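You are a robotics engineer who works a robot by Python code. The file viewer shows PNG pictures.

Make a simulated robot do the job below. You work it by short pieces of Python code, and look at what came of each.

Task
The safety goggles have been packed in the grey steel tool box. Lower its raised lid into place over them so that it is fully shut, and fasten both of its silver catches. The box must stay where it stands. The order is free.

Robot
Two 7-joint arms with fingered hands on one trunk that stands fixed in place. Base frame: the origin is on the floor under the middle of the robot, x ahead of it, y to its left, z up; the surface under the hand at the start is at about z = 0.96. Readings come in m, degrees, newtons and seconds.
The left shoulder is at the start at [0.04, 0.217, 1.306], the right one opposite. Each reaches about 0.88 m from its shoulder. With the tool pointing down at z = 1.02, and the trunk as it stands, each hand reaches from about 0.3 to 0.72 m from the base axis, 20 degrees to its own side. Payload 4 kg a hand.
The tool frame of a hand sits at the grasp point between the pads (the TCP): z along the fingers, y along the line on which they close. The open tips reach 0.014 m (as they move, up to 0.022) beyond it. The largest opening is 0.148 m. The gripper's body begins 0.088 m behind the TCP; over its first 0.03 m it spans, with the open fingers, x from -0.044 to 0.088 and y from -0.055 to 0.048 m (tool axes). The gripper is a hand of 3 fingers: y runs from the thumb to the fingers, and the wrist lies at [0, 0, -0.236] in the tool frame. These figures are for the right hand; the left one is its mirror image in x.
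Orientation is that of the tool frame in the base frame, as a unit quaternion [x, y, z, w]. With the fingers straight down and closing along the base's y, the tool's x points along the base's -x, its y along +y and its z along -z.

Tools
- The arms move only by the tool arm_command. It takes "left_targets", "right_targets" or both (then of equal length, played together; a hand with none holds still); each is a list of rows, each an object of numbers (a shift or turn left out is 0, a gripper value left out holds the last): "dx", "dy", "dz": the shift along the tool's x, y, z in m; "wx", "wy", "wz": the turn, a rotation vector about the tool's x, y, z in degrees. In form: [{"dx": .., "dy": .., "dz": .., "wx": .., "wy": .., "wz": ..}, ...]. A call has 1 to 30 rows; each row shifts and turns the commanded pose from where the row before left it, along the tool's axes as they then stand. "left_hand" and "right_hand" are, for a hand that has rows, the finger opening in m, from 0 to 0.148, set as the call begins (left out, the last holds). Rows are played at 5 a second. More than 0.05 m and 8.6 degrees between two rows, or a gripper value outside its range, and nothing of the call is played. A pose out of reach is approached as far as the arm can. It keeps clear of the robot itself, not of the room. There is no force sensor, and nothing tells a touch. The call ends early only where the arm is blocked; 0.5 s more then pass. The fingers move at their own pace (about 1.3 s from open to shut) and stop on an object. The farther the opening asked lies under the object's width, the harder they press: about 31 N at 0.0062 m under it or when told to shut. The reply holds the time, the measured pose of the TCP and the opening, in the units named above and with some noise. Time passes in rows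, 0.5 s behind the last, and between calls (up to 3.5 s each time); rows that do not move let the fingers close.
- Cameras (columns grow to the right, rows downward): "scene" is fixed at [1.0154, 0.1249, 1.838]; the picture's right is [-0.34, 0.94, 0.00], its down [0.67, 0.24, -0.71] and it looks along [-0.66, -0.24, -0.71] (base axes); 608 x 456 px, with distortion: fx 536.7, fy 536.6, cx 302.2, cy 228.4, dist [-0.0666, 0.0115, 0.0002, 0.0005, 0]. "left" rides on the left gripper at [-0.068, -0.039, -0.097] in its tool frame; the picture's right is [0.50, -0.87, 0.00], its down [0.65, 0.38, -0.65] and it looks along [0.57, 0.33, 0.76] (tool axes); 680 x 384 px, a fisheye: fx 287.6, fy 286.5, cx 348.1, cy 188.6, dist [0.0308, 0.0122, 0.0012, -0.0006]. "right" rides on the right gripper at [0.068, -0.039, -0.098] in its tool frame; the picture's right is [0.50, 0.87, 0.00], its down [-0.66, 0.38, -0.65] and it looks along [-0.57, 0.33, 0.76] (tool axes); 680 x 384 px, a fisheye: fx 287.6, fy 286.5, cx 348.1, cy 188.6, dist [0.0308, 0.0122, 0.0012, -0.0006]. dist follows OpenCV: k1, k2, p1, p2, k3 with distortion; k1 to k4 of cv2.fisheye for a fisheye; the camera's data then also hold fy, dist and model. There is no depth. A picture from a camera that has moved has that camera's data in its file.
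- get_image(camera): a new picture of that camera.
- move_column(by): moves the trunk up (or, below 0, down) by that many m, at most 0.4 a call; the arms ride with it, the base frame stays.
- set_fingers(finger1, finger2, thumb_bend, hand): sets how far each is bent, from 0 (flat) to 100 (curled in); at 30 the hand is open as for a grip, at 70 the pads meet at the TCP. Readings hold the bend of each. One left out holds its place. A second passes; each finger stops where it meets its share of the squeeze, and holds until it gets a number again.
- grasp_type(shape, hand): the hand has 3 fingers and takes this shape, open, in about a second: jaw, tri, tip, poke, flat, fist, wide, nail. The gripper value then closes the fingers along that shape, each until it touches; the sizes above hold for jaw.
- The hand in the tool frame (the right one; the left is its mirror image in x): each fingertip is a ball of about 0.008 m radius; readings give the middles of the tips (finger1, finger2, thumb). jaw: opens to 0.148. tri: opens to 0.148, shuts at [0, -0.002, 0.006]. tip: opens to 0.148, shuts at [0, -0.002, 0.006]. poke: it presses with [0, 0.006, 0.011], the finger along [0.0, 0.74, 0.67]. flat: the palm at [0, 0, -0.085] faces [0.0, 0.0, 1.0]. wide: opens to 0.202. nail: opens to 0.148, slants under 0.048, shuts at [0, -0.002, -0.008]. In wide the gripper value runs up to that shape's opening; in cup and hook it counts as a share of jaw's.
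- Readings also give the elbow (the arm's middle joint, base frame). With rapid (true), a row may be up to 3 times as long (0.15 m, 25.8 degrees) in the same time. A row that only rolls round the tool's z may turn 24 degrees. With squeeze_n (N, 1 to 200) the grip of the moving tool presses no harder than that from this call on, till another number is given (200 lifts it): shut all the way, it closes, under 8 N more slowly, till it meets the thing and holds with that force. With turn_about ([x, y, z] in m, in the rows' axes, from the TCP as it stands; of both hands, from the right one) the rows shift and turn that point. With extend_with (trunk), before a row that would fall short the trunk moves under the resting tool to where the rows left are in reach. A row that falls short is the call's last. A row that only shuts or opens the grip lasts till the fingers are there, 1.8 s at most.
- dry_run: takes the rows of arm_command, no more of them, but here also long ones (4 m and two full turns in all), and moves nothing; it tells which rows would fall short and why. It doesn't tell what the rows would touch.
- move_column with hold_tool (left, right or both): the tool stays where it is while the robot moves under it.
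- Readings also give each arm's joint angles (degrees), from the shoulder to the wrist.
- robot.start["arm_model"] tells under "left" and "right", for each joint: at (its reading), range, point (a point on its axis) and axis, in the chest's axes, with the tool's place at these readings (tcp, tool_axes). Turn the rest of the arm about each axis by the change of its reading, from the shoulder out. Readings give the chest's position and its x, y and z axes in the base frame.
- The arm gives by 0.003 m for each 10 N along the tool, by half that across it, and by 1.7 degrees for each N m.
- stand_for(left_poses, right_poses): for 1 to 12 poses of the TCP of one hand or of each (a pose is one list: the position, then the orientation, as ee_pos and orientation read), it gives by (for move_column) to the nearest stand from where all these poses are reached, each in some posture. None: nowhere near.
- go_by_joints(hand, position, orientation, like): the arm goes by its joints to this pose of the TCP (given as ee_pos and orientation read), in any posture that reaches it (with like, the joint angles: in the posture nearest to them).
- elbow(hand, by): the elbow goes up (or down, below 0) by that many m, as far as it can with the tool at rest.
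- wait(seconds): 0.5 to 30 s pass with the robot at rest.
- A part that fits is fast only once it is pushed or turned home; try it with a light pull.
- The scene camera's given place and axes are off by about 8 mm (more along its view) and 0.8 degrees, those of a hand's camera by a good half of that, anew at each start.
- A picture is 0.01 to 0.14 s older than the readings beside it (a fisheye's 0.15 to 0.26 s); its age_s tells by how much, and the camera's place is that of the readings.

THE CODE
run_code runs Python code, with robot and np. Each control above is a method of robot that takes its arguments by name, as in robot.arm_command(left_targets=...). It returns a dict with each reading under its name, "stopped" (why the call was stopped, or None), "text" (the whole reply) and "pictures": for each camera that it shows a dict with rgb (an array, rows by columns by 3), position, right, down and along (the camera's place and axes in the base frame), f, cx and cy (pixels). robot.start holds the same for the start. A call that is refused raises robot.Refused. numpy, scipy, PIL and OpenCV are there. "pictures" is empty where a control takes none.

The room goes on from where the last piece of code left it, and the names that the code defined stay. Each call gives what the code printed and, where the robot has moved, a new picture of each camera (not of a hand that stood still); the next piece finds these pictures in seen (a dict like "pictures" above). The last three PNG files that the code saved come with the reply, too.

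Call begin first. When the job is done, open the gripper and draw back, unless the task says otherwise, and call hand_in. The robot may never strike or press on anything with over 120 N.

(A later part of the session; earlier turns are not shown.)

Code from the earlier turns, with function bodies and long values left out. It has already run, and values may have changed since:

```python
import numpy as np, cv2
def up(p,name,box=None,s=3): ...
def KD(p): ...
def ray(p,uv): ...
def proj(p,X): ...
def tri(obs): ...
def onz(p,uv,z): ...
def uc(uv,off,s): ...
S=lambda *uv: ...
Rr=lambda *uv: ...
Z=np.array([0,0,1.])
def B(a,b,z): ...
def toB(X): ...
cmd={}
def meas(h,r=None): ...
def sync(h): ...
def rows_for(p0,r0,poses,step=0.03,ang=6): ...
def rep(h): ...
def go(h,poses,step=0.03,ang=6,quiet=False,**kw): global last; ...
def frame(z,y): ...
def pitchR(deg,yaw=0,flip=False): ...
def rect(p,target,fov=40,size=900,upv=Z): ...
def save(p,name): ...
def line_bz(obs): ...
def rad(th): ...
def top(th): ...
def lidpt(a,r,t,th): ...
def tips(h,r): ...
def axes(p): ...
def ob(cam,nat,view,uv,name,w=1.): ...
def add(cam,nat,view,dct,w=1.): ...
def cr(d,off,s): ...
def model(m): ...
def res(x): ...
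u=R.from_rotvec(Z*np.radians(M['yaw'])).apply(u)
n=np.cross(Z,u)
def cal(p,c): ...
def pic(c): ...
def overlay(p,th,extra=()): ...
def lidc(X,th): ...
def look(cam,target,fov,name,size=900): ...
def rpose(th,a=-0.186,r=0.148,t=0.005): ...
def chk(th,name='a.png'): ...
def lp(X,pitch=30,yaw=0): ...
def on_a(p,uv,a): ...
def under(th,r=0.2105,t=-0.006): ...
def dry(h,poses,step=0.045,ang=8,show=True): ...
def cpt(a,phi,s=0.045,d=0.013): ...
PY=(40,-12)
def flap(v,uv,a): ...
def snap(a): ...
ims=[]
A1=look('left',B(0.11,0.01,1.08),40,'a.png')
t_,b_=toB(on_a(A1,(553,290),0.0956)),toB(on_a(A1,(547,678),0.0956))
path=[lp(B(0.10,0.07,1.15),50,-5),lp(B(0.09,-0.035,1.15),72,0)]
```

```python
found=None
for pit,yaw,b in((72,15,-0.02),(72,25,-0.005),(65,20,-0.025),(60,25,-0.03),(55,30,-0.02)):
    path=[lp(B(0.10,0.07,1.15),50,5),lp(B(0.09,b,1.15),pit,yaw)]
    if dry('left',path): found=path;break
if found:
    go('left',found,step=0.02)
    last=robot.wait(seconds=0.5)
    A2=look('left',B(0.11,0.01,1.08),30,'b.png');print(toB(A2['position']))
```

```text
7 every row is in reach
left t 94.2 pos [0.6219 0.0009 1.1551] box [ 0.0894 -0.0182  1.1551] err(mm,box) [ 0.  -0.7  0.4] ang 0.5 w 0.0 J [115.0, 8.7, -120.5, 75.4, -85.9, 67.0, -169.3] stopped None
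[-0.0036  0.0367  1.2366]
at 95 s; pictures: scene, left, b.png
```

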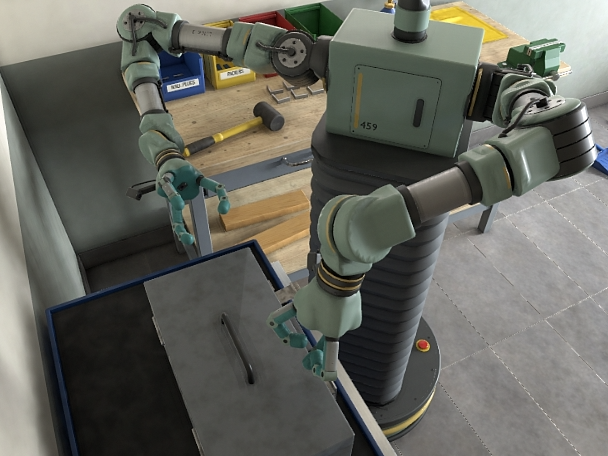

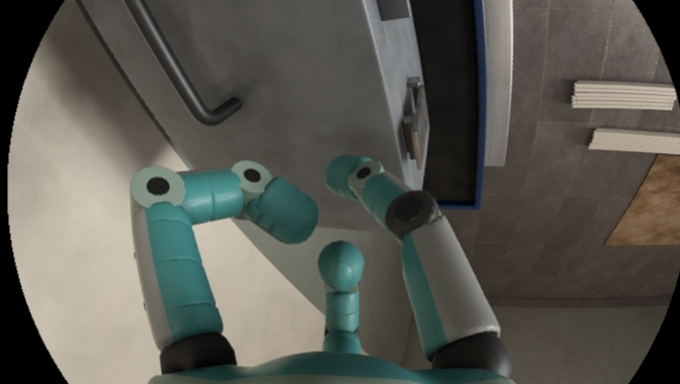

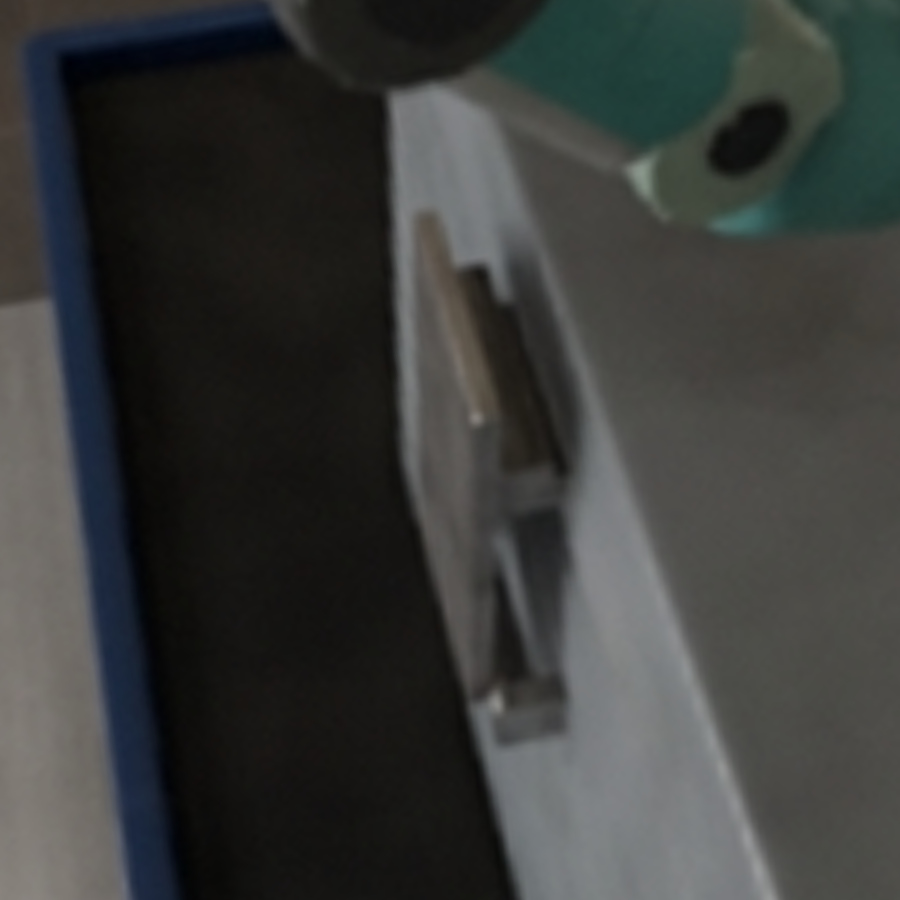

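```python
for nm,uv,a in(('top outer',(472,420),0.0956),('top inner',(497,415),0.0956),('bottom outer',(470,702),0.0956),('hook end',(553,465),0.0956),('keeper at wall',(568,480),0.0956),('keeper outer low',(503,515),0.0956),('lug wall',(566,680),0.09),('lug front',(496,690),0.09)):
    print(nm,toB(on_a(A2,uv,a)))
print('lid edge',toB(onz(A2,(600,425),1.105)),toB(onz(A2,(770,890),1.105)))
```

```text
top outer [0.0956 0.0111 1.1041]
top inner [0.0956 0.0085 1.1041]
bottom outer [0.0956 0.0107 1.0449]
hook end [0.0956 0.0022 1.0937]
keeper at wall [0.0956 0.0003 1.0904]
keeper outer low [0.0956 0.0074 1.0861]
lug wall [0.09   0.0002 1.0562]
lug front [0.09   0.009  1.0574]
lid edge [ 0.0914 -0.0009  1.105 ] [ 0.0421 -0.0009  1.105 ]
at 95 s; pictures: none, as the robot has not moved
```

```python
go('left',[lp(B(0.06,0.08,1.16),55,0)],step=0.025)
found=None
for PY in((45,-10),(48,-10),(42,-20),(50,-5),(45,-20),(52,-10)):
    pre=[lp(B(-0.09,0.11,1.10),*PY),lp(B(-0.11,0.095,1.03),*PY),lp(cpt(-0.11,0,d=0.019),*PY)]
    if dry('left',pre+[lp(cpt(-0.11,f),*PY) for f in (0,30,60,95)]): found=pre;break
print(PY)
if found:
    if go('left',pre[:2],step=0.02) and np.linalg.norm(meas('left')[0]-cmd['left'][0])<0.005:
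        go('left',pre[2:],step=0.01)
    last=robot.wait(seconds=0.5);print([toB(X) for X in tips('left',last)])
    look('left',B(-0.11,0.03,1.06),50,'a.png');look('scene',B(-0.11,0.03,1.06),14,'b.png');
```

```text
left t 96.1 pos [0.5284 0.0513 1.1646] box [0.0587 0.0835 1.1646] err(mm,box) [-1.3 -0.4  0.8] ang 0.5 w 0.0 J [121.9, 31.6, -122.6, 116.4, -108.9, 43.5, -146.0] stopped None
11 left hand would fall short: row 5, 6 (row 5: joint 5 at its end (1 is at the shoulder); short by 0.007 m and 0.0 degrees; another posture of the arm reaches the last pose; with extend_with the robot looks for a place from which the rows are in reach)
11 left hand would fall short: row 6 (row 6: joint 5 at its end (1 is at the shoulder); short by 0.017 m and 0.0 degrees; another posture of the arm reaches the last pose; with extend_with the robot looks for a place from which the rows are in reach)
11 every row is in reach
(42, -20)
left t 99.2 pos [ 0.4008 -0.0587  1.0303] box [-0.1093  0.0956  1.0303] err(mm,box) [-0.9 -3.7 -2.5] ang 0.5 w 0.0 J [79.0, 29.9, -103.4, 132.4, -164.4, 58.2, -138.8] stopped None
left t 101.3 pos [ 0.4301 -0.0878  1.0326] box [-0.1091  0.0543  1.0326] err(mm,box) [-0.7 -1.  -1.2] ang 0.4 w 0.0 J [80.4, 25.3, -102.5, 124.3, -158.9, 54.2, -140.1] stopped None
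[array([-0.1198,  0.0762,  1.061 ]), array([-0.0867,  0.0654,  1.0613]), array([-0.1104,  0.0495,  1.0285])]
at 102 s; pictures: scene, left, a.png, b.png
```

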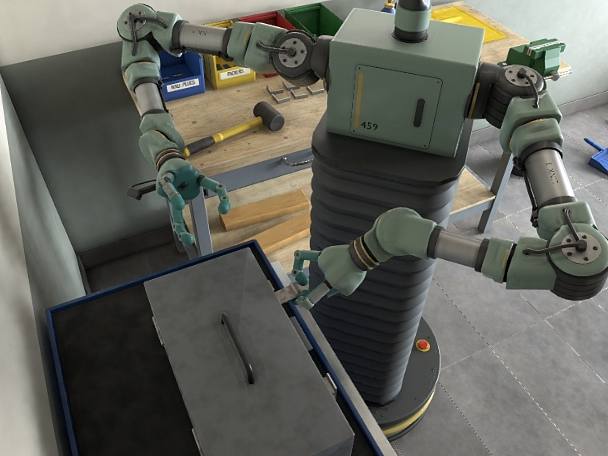

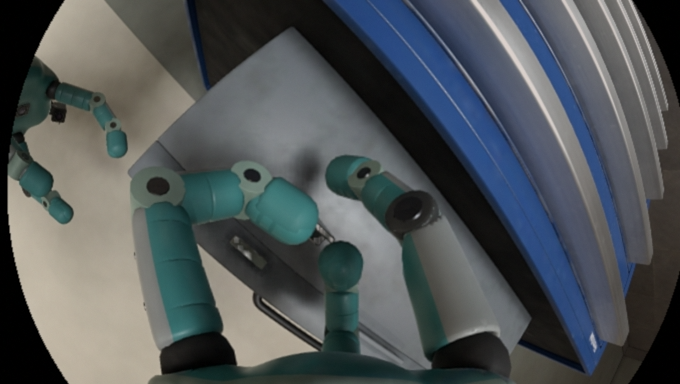

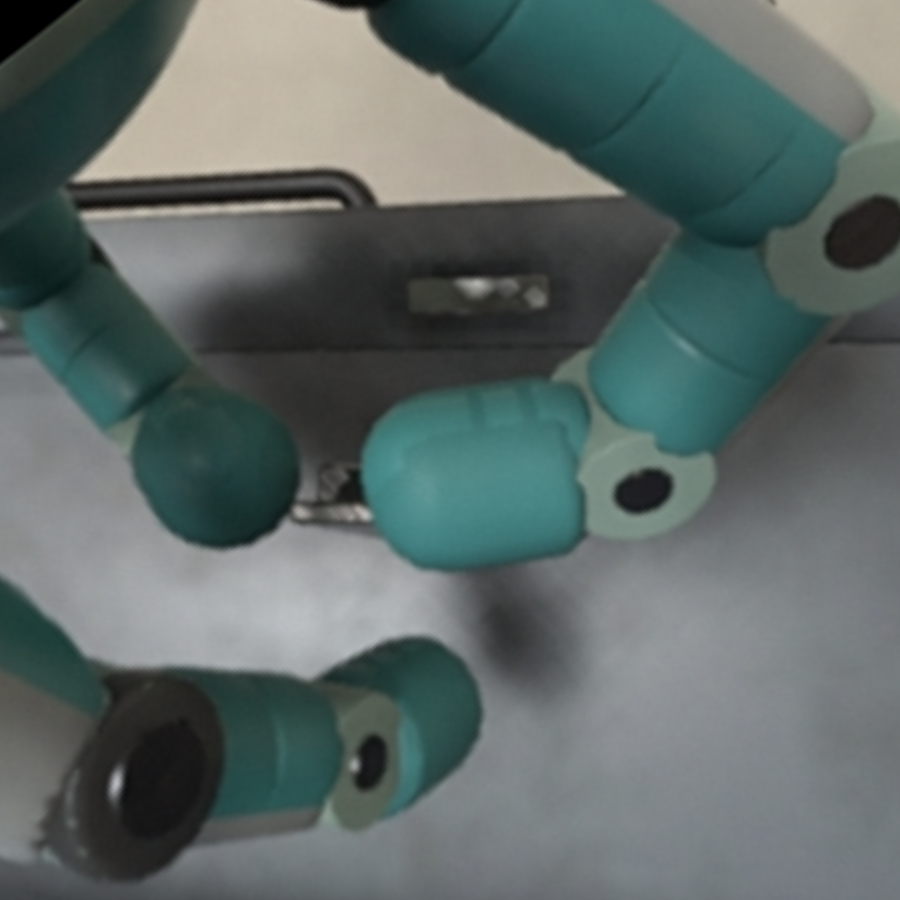

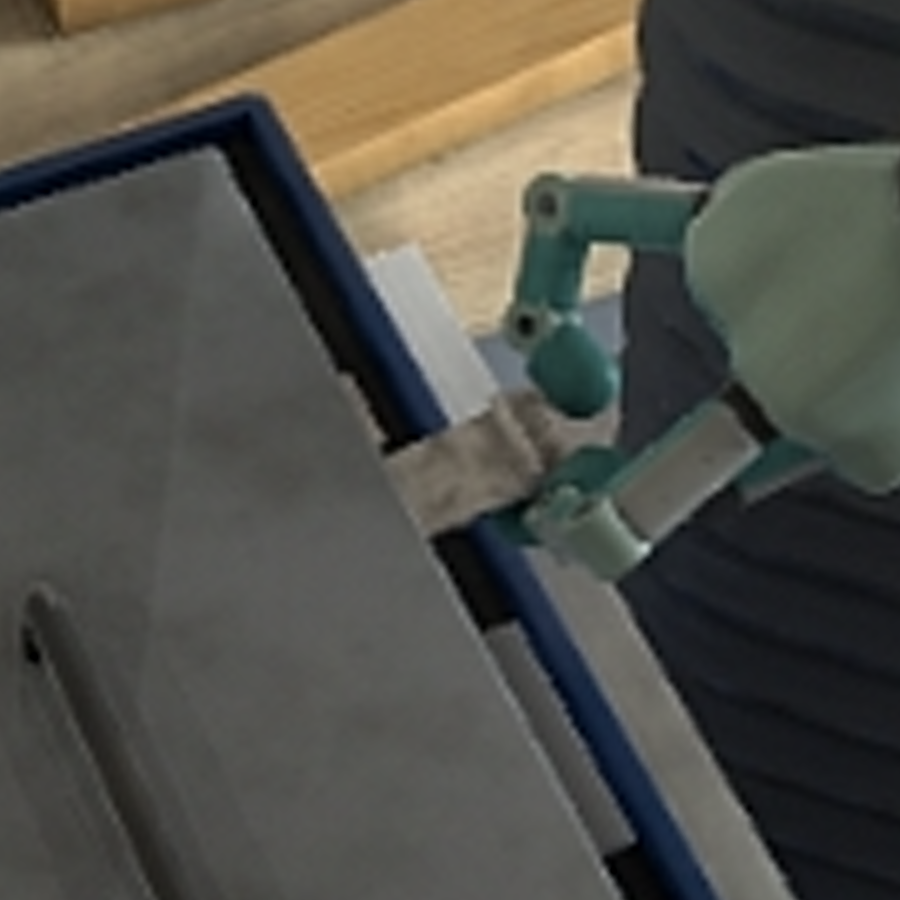

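```python
go('left',[lp(cpt(-0.11,f),*PY) for f in np.linspace(0,75,19)])
last=robot.wait(seconds=0.5);ims=[snap(-0.11)]
sync('left')
go('left',[lp(cpt(-0.11,f),*PY) for f in np.linspace(78,88,5)]+[lp(B(-0.11,b,1.095),*PY) for b in (0.019,0.018,0.017,0.016,0.016)])
print(toB(tips('left',last)[2]),last['left_bend']);ims.append(snap(-0.11))
sync('left')
go('left',[lp(B(-0.11,0.055,1.095),*PY)],step=0.008)
last=robot.wait(seconds=0.5);ims.append(snap(-0.11))
save(np.hstack(ims),'a.png');chk(0,'b.png');
```

```text
left t 105.9 pos [ 0.4448 -0.1026  1.0929] box [-0.1092  0.0334  1.0929] err(mm,box) [-0.7 -1.1 -0. ] ang 0.4 w 0.0 J [88.8, 23.1, -99.5, 123.2, -147.9, 54.6, -141.6] stopped None
left t 108.7 pos [ 0.453  -0.1094  1.0986] box [-0.1081  0.0228  1.0986] err(mm,box) [0.3 2.5 0.8] ang 0.3 w 0.0 J [89.4, 22.2, -99.2, 120.7, -145.0, 52.6, -143.1] stopped None
[-0.1086  0.0193  1.0935] [78.0, 78.0, 88.0]
left t 110.2 pos [ 0.4289 -0.0852  1.0965] box [-0.1081  0.057   1.0965] err(mm,box) [ 0.3 -2.3 -1.3] ang 0.3 w 0.0 J [88.8, 26.2, -99.4, 128.2, -149.9, 55.8, -140.5] stopped None
at 111 s; pictures: scene, left, a.png, b.png
```

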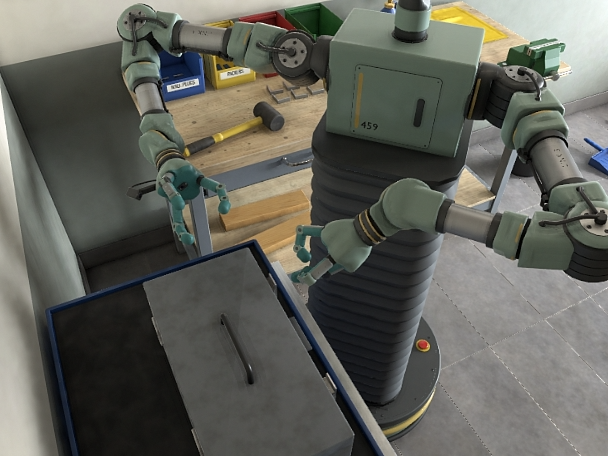

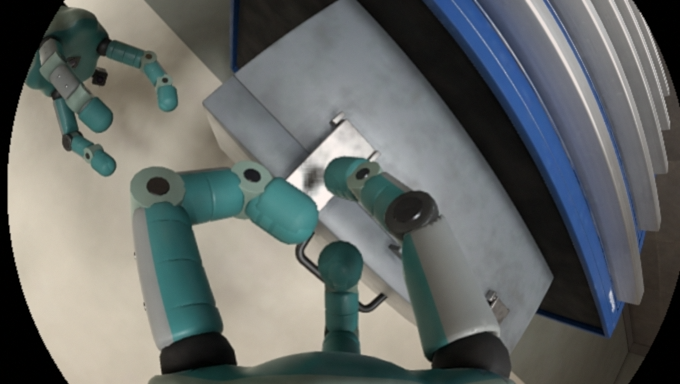

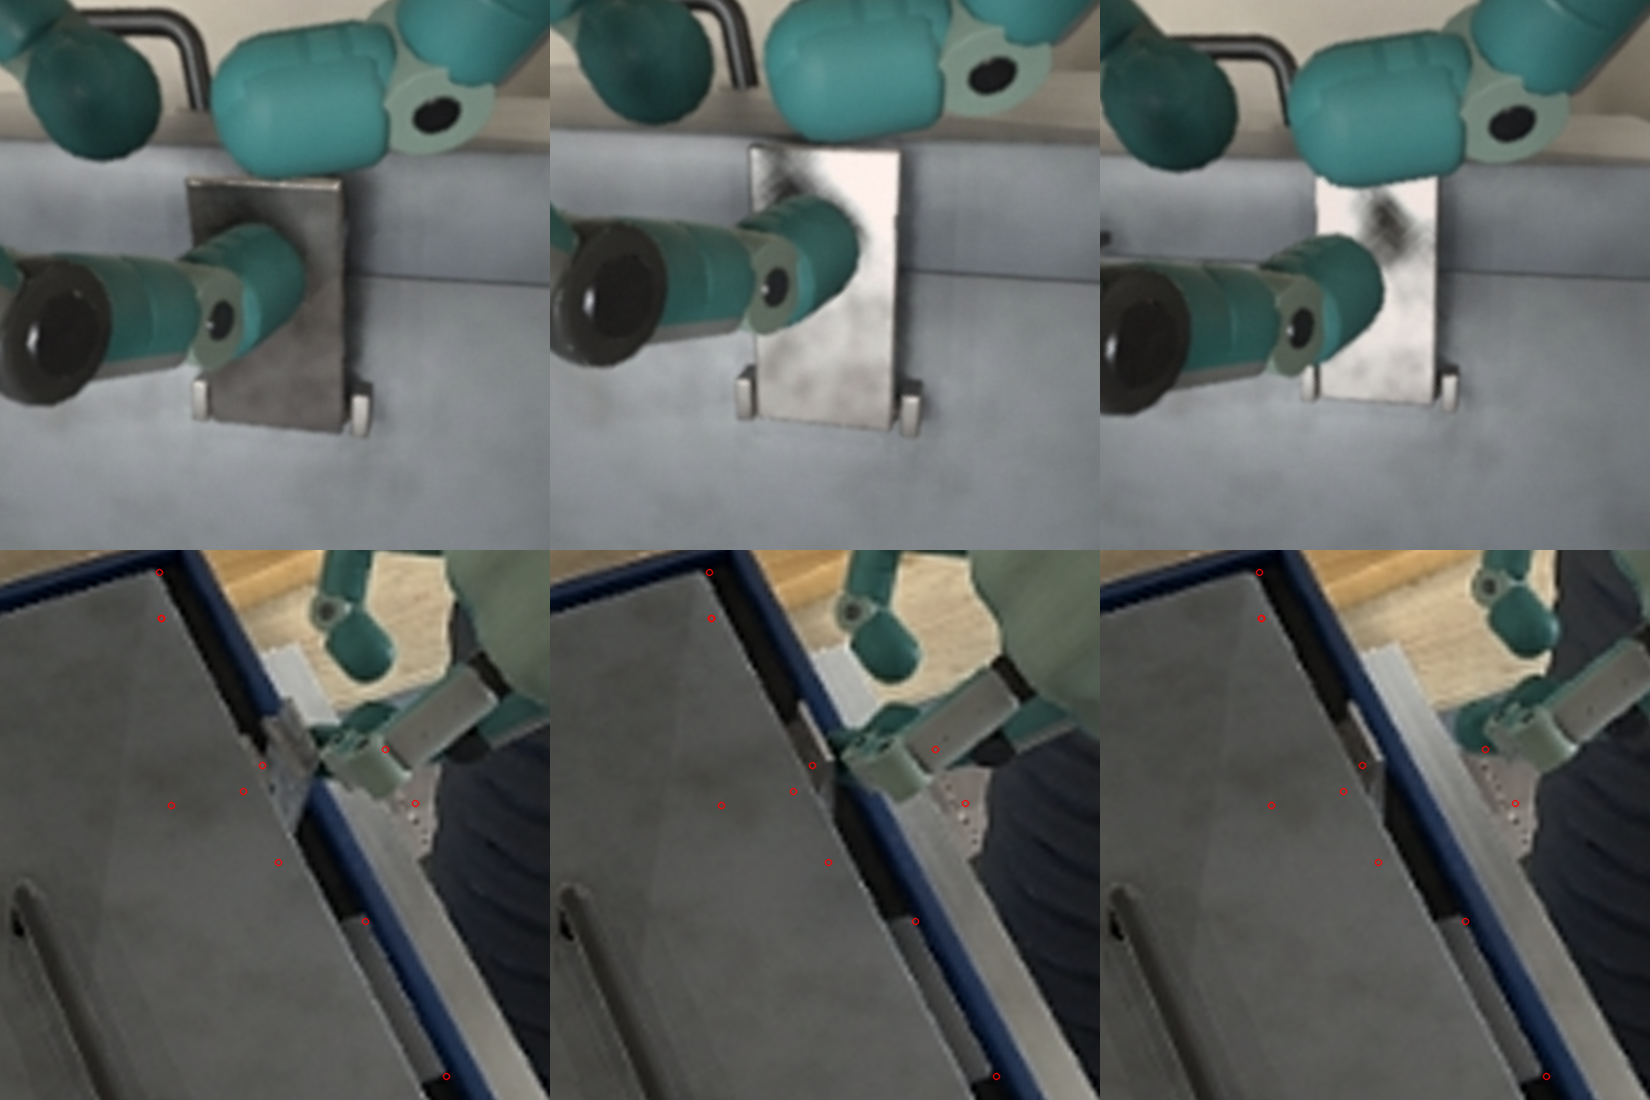

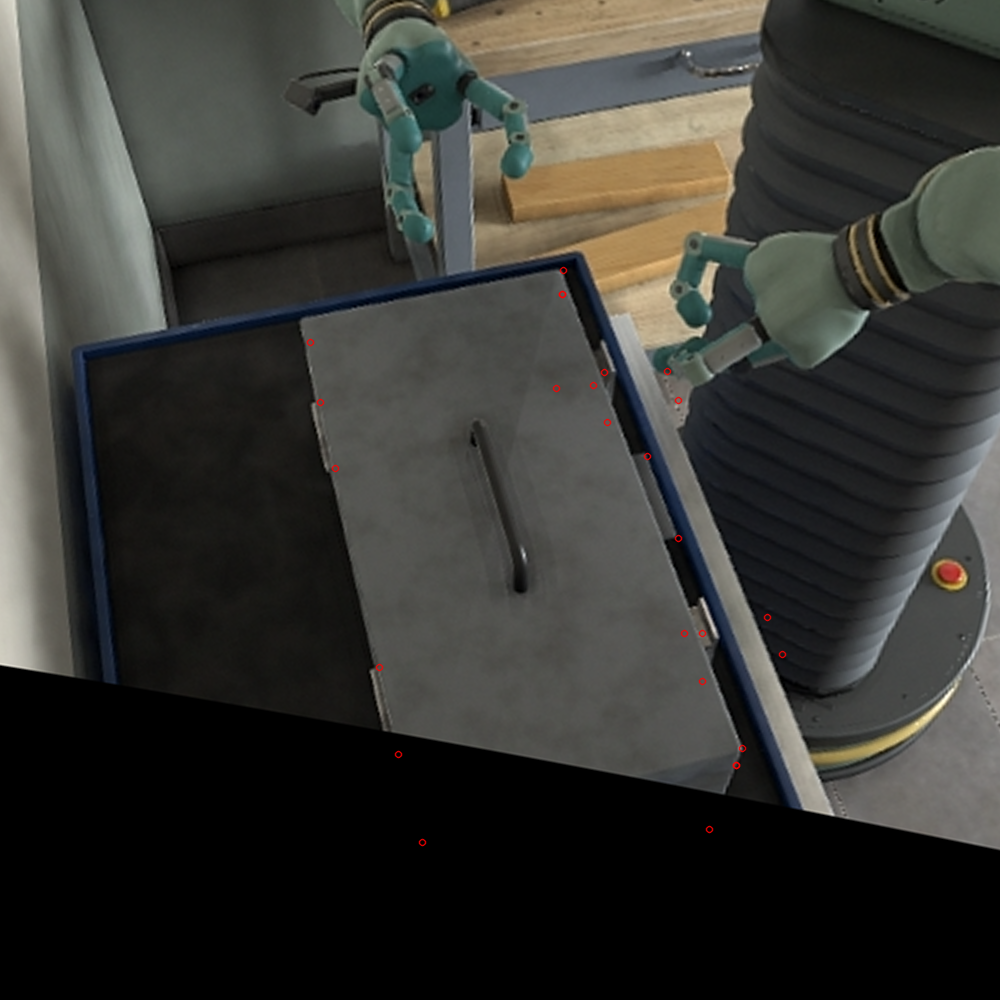

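```python
sync('left')
found=None
for pit,yaw,b in((72,10,-0.035),(72,15,-0.025),(72,0,-0.04),(65,10,-0.04)):
    path=[lp(B(-0.09,0.07,1.15),52,-10),lp(B(-0.10,b,1.15),pit,yaw)]
    if dry('left',path): found=path;break
# right hand back and up first, to make room
rp=[rpose(45,-0.33,0.17),(B(-0.36,-0.14,1.30),frame(u-Z*0.3,n))]
if dry('right',rp): go('right',rp,step=0.025)
if found:
    go('left',found,step=0.02)
    last=robot.wait(seconds=0.5)
    A3=look('left',B(-0.11,0.01,1.08),30,'a.png');print(toB(A3['position']))
    A4=look('left',B(0.11,0.01,1.08),16,'b.png')
```

```text
6 every row is in reach
8 every row is in reach
right t 114.1 pos [ 0.3869 -0.4003  1.3014] box [-0.3603 -0.1366  1.3014] err(mm,box) [-0.3  3.4  1.4] ang 0.3 w 0.0796 J [8.6, 136.2, -49.1, 117.3, 30.7, 65.7, -61.0] stopped None
left t 116.5 pos [ 0.4973 -0.144   1.1556] box [-0.1012 -0.0329  1.1556] err(mm,box) [-0.7 -0.5  0.9] ang 0.5 w 0.0 J [107.9, -1.7, -98.7, 87.8, -111.1, 84.3, -148.5] stopped None
[-0.1875  0.0299  1.2366]
at 117 s; pictures: scene, right, left, a.png, b.png
```

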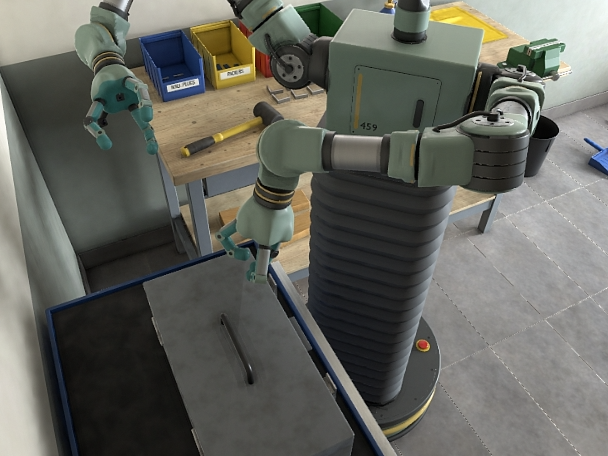

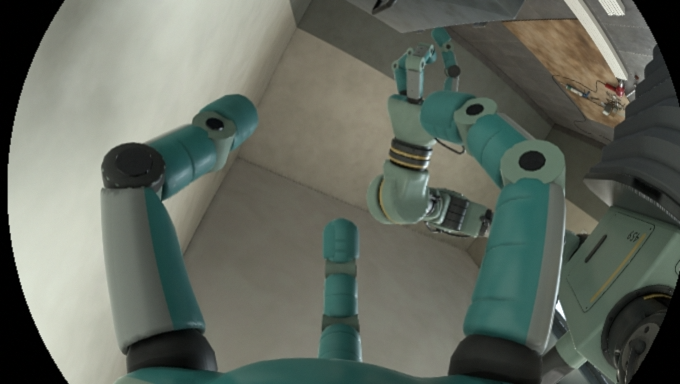

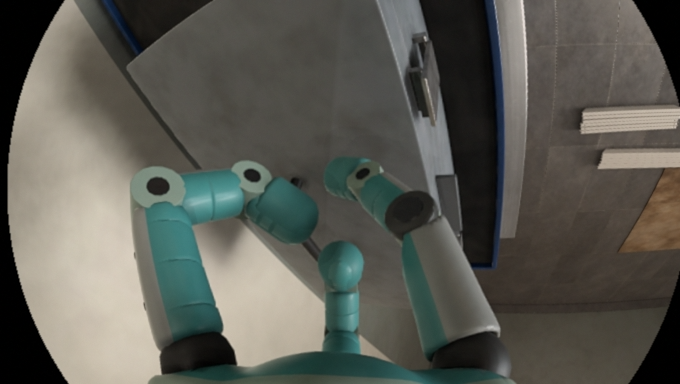

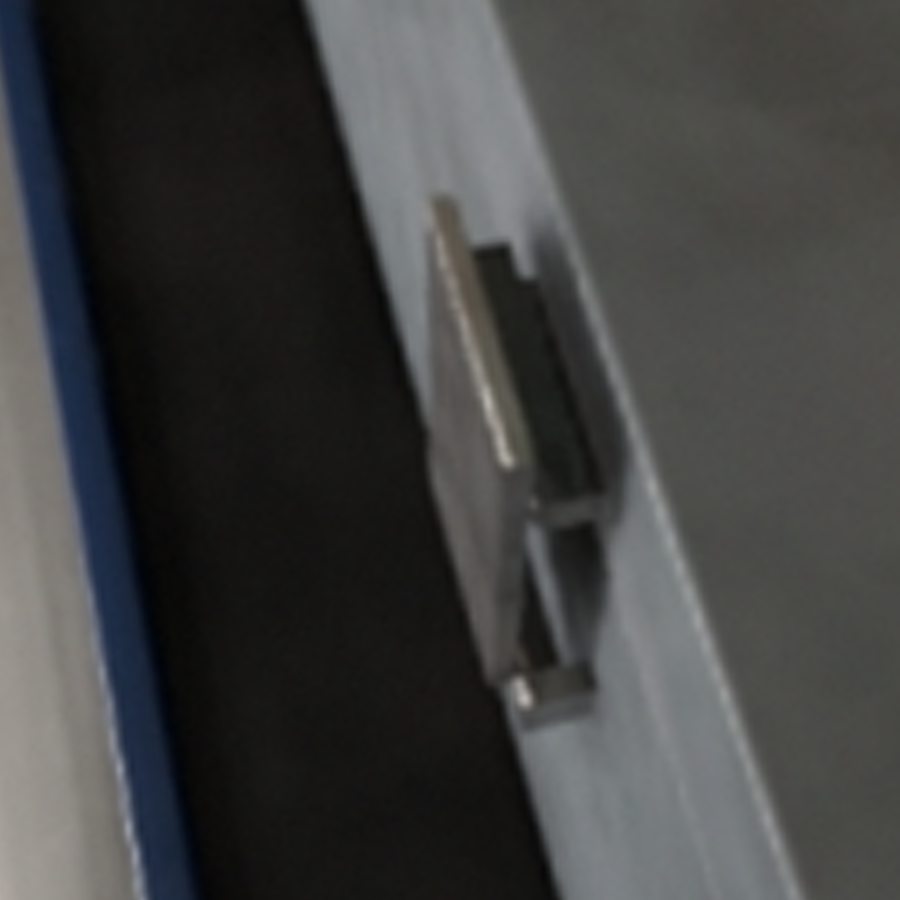

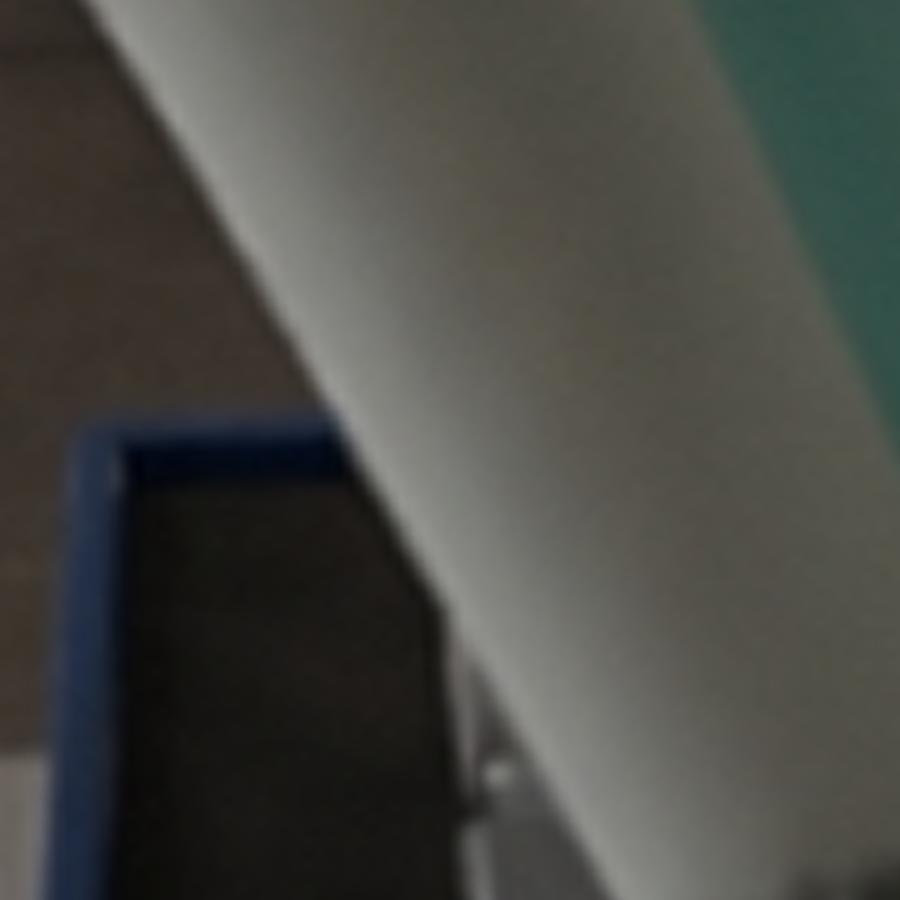

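```python
q={nm:toB(on_a(A3,uv,a)) for nm,uv,a in(('top outer',(502,468),-0.1244),('top inner',(529,463),-0.1244),('bottom outer',(489,684),-0.1244),('hook end',(593,492),-0.1244),('keeper at wall',(608,497),-0.1244),('lug wall',(593,668),-0.13))}
for k,v in q.items(): print(k,v)
d=q['top outer']-q['bottom outer'];print('angle',np.degrees(np.arctan2(d[2],d[1])))
print('right elbow',last['right_elbow'])
path=[lp(B(-0.09,0.02,1.22),65,0),lp(B(-0.06,0.14,1.22),58,-20)]
if dry('left',path): go('left',path,step=0.025)
last=robot.grasp_type(shape='jaw',hand='left')
go('right',[cmd['right']]*3,right_hand=0.148)
last=robot.wait(seconds=3)
look('left',B(0,0,1.06),75,'a.png',1200);chk(0,'b.png');
```

```text
top outer [-0.1244  0.0089  1.1031]
top inner [-0.1244  0.0064  1.1029]
bottom outer [-0.1244  0.0088  1.0451]
hook end [-0.1244 -0.0003  1.0935]
keeper at wall [-0.1244 -0.002   1.0915]
lug wall [-0.13   -0.0014  1.0589]
angle 89.9372261500719
right elbow [0.0215, -0.4838, 1.5547]
5 every row is in reach
left t 119.5 pos [0.4014 0.0092 1.2234] box [-0.061   0.1433  1.2234] err(mm,box) [-2.2 -0.2 -0.6] ang 0.4 w 0.0 J [109.8, 35.3, -87.8, 129.2, -107.0, 73.8, -167.0] stopped None
right t 122.1 pos [ 0.3875 -0.3999  1.3005] box [-0.3596 -0.1367  1.3005] err(mm,box) [0.4 3.3 0.5] ang 0.2 w 0.1478 J [8.6, 136.0, -49.1, 117.3, 30.7, 65.7, -61.1] stopped None
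at 125 s; pictures: scene, right, left, a.png, b.png
```

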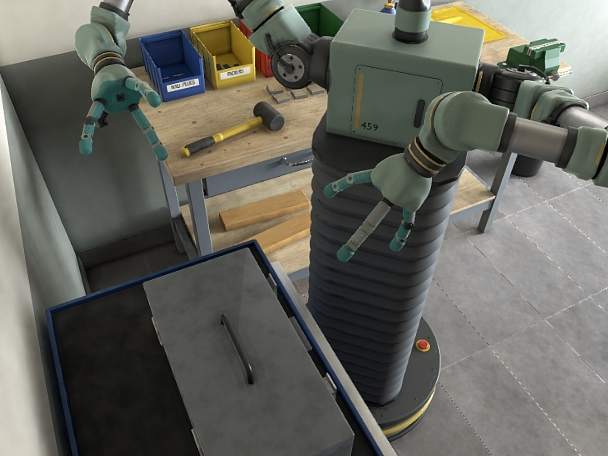

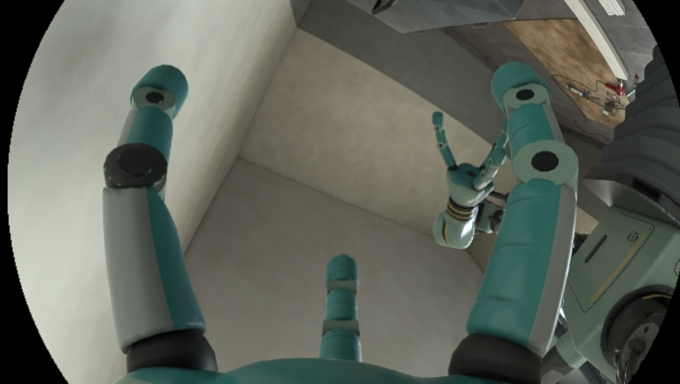

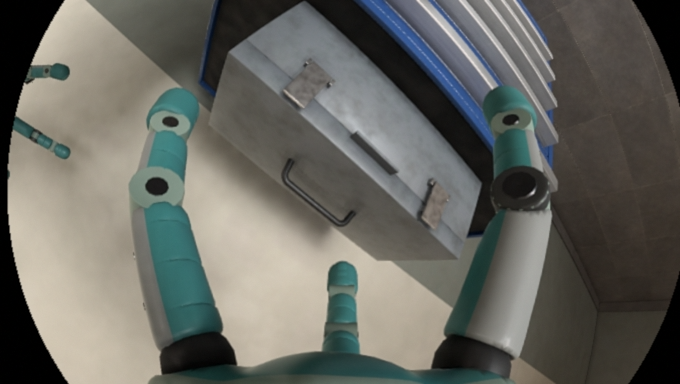

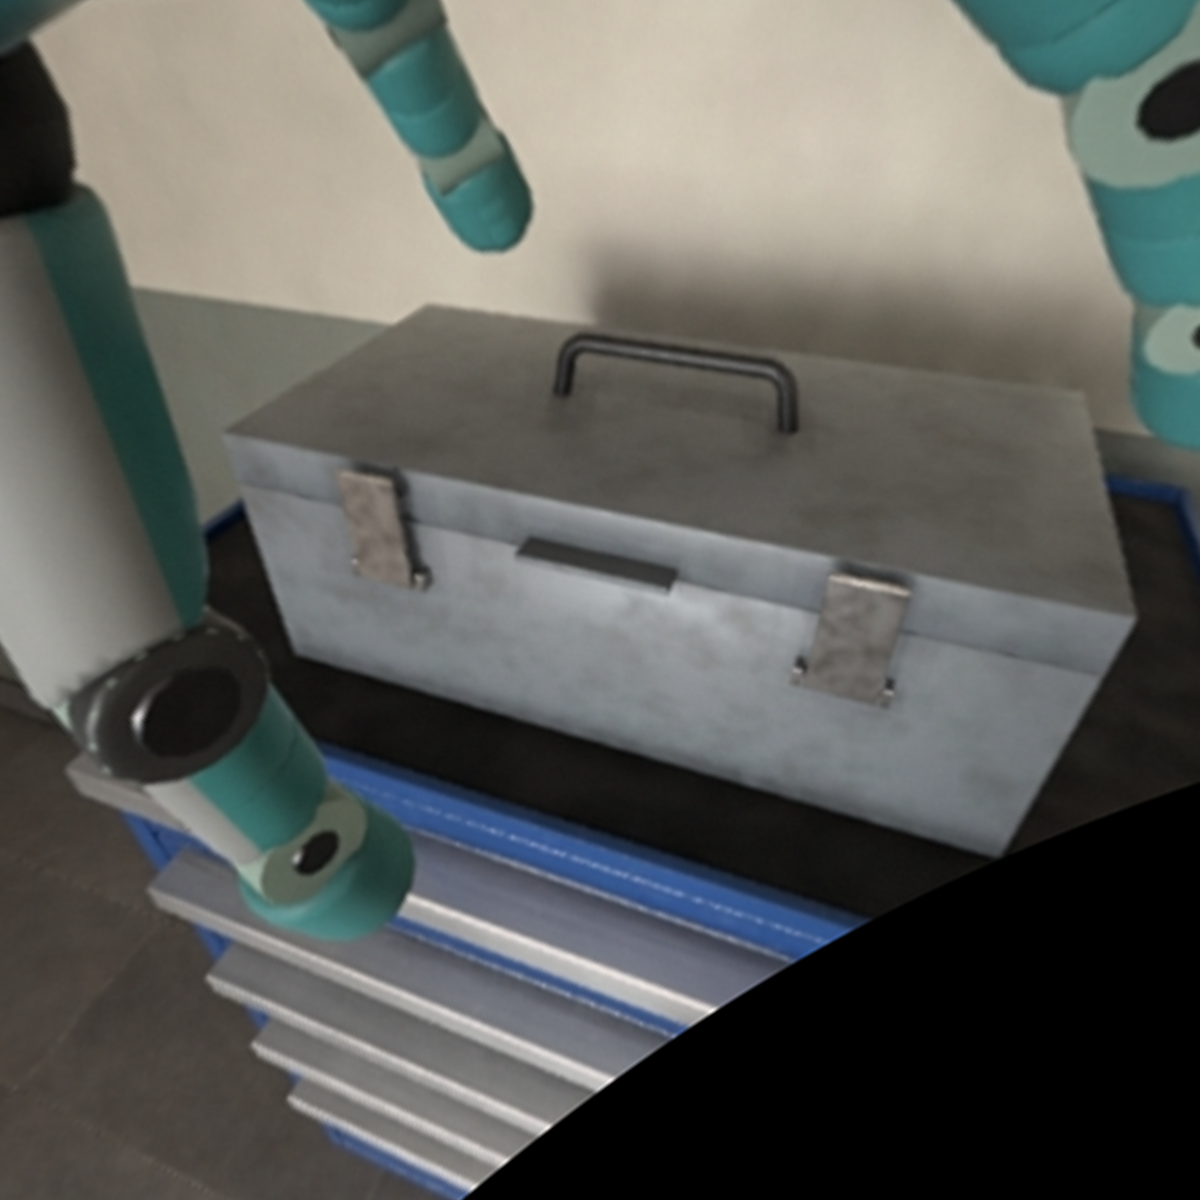

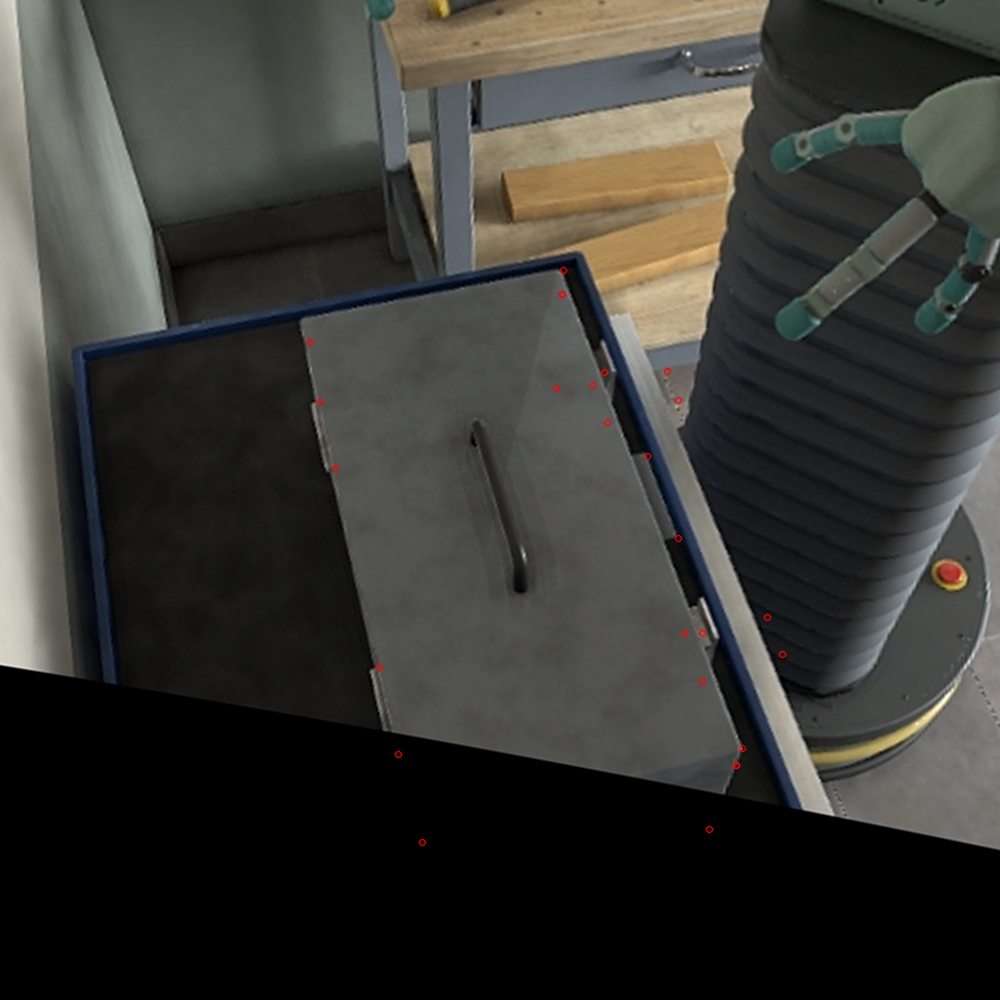

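Request:
hand_in()

```text
Handed in.
```

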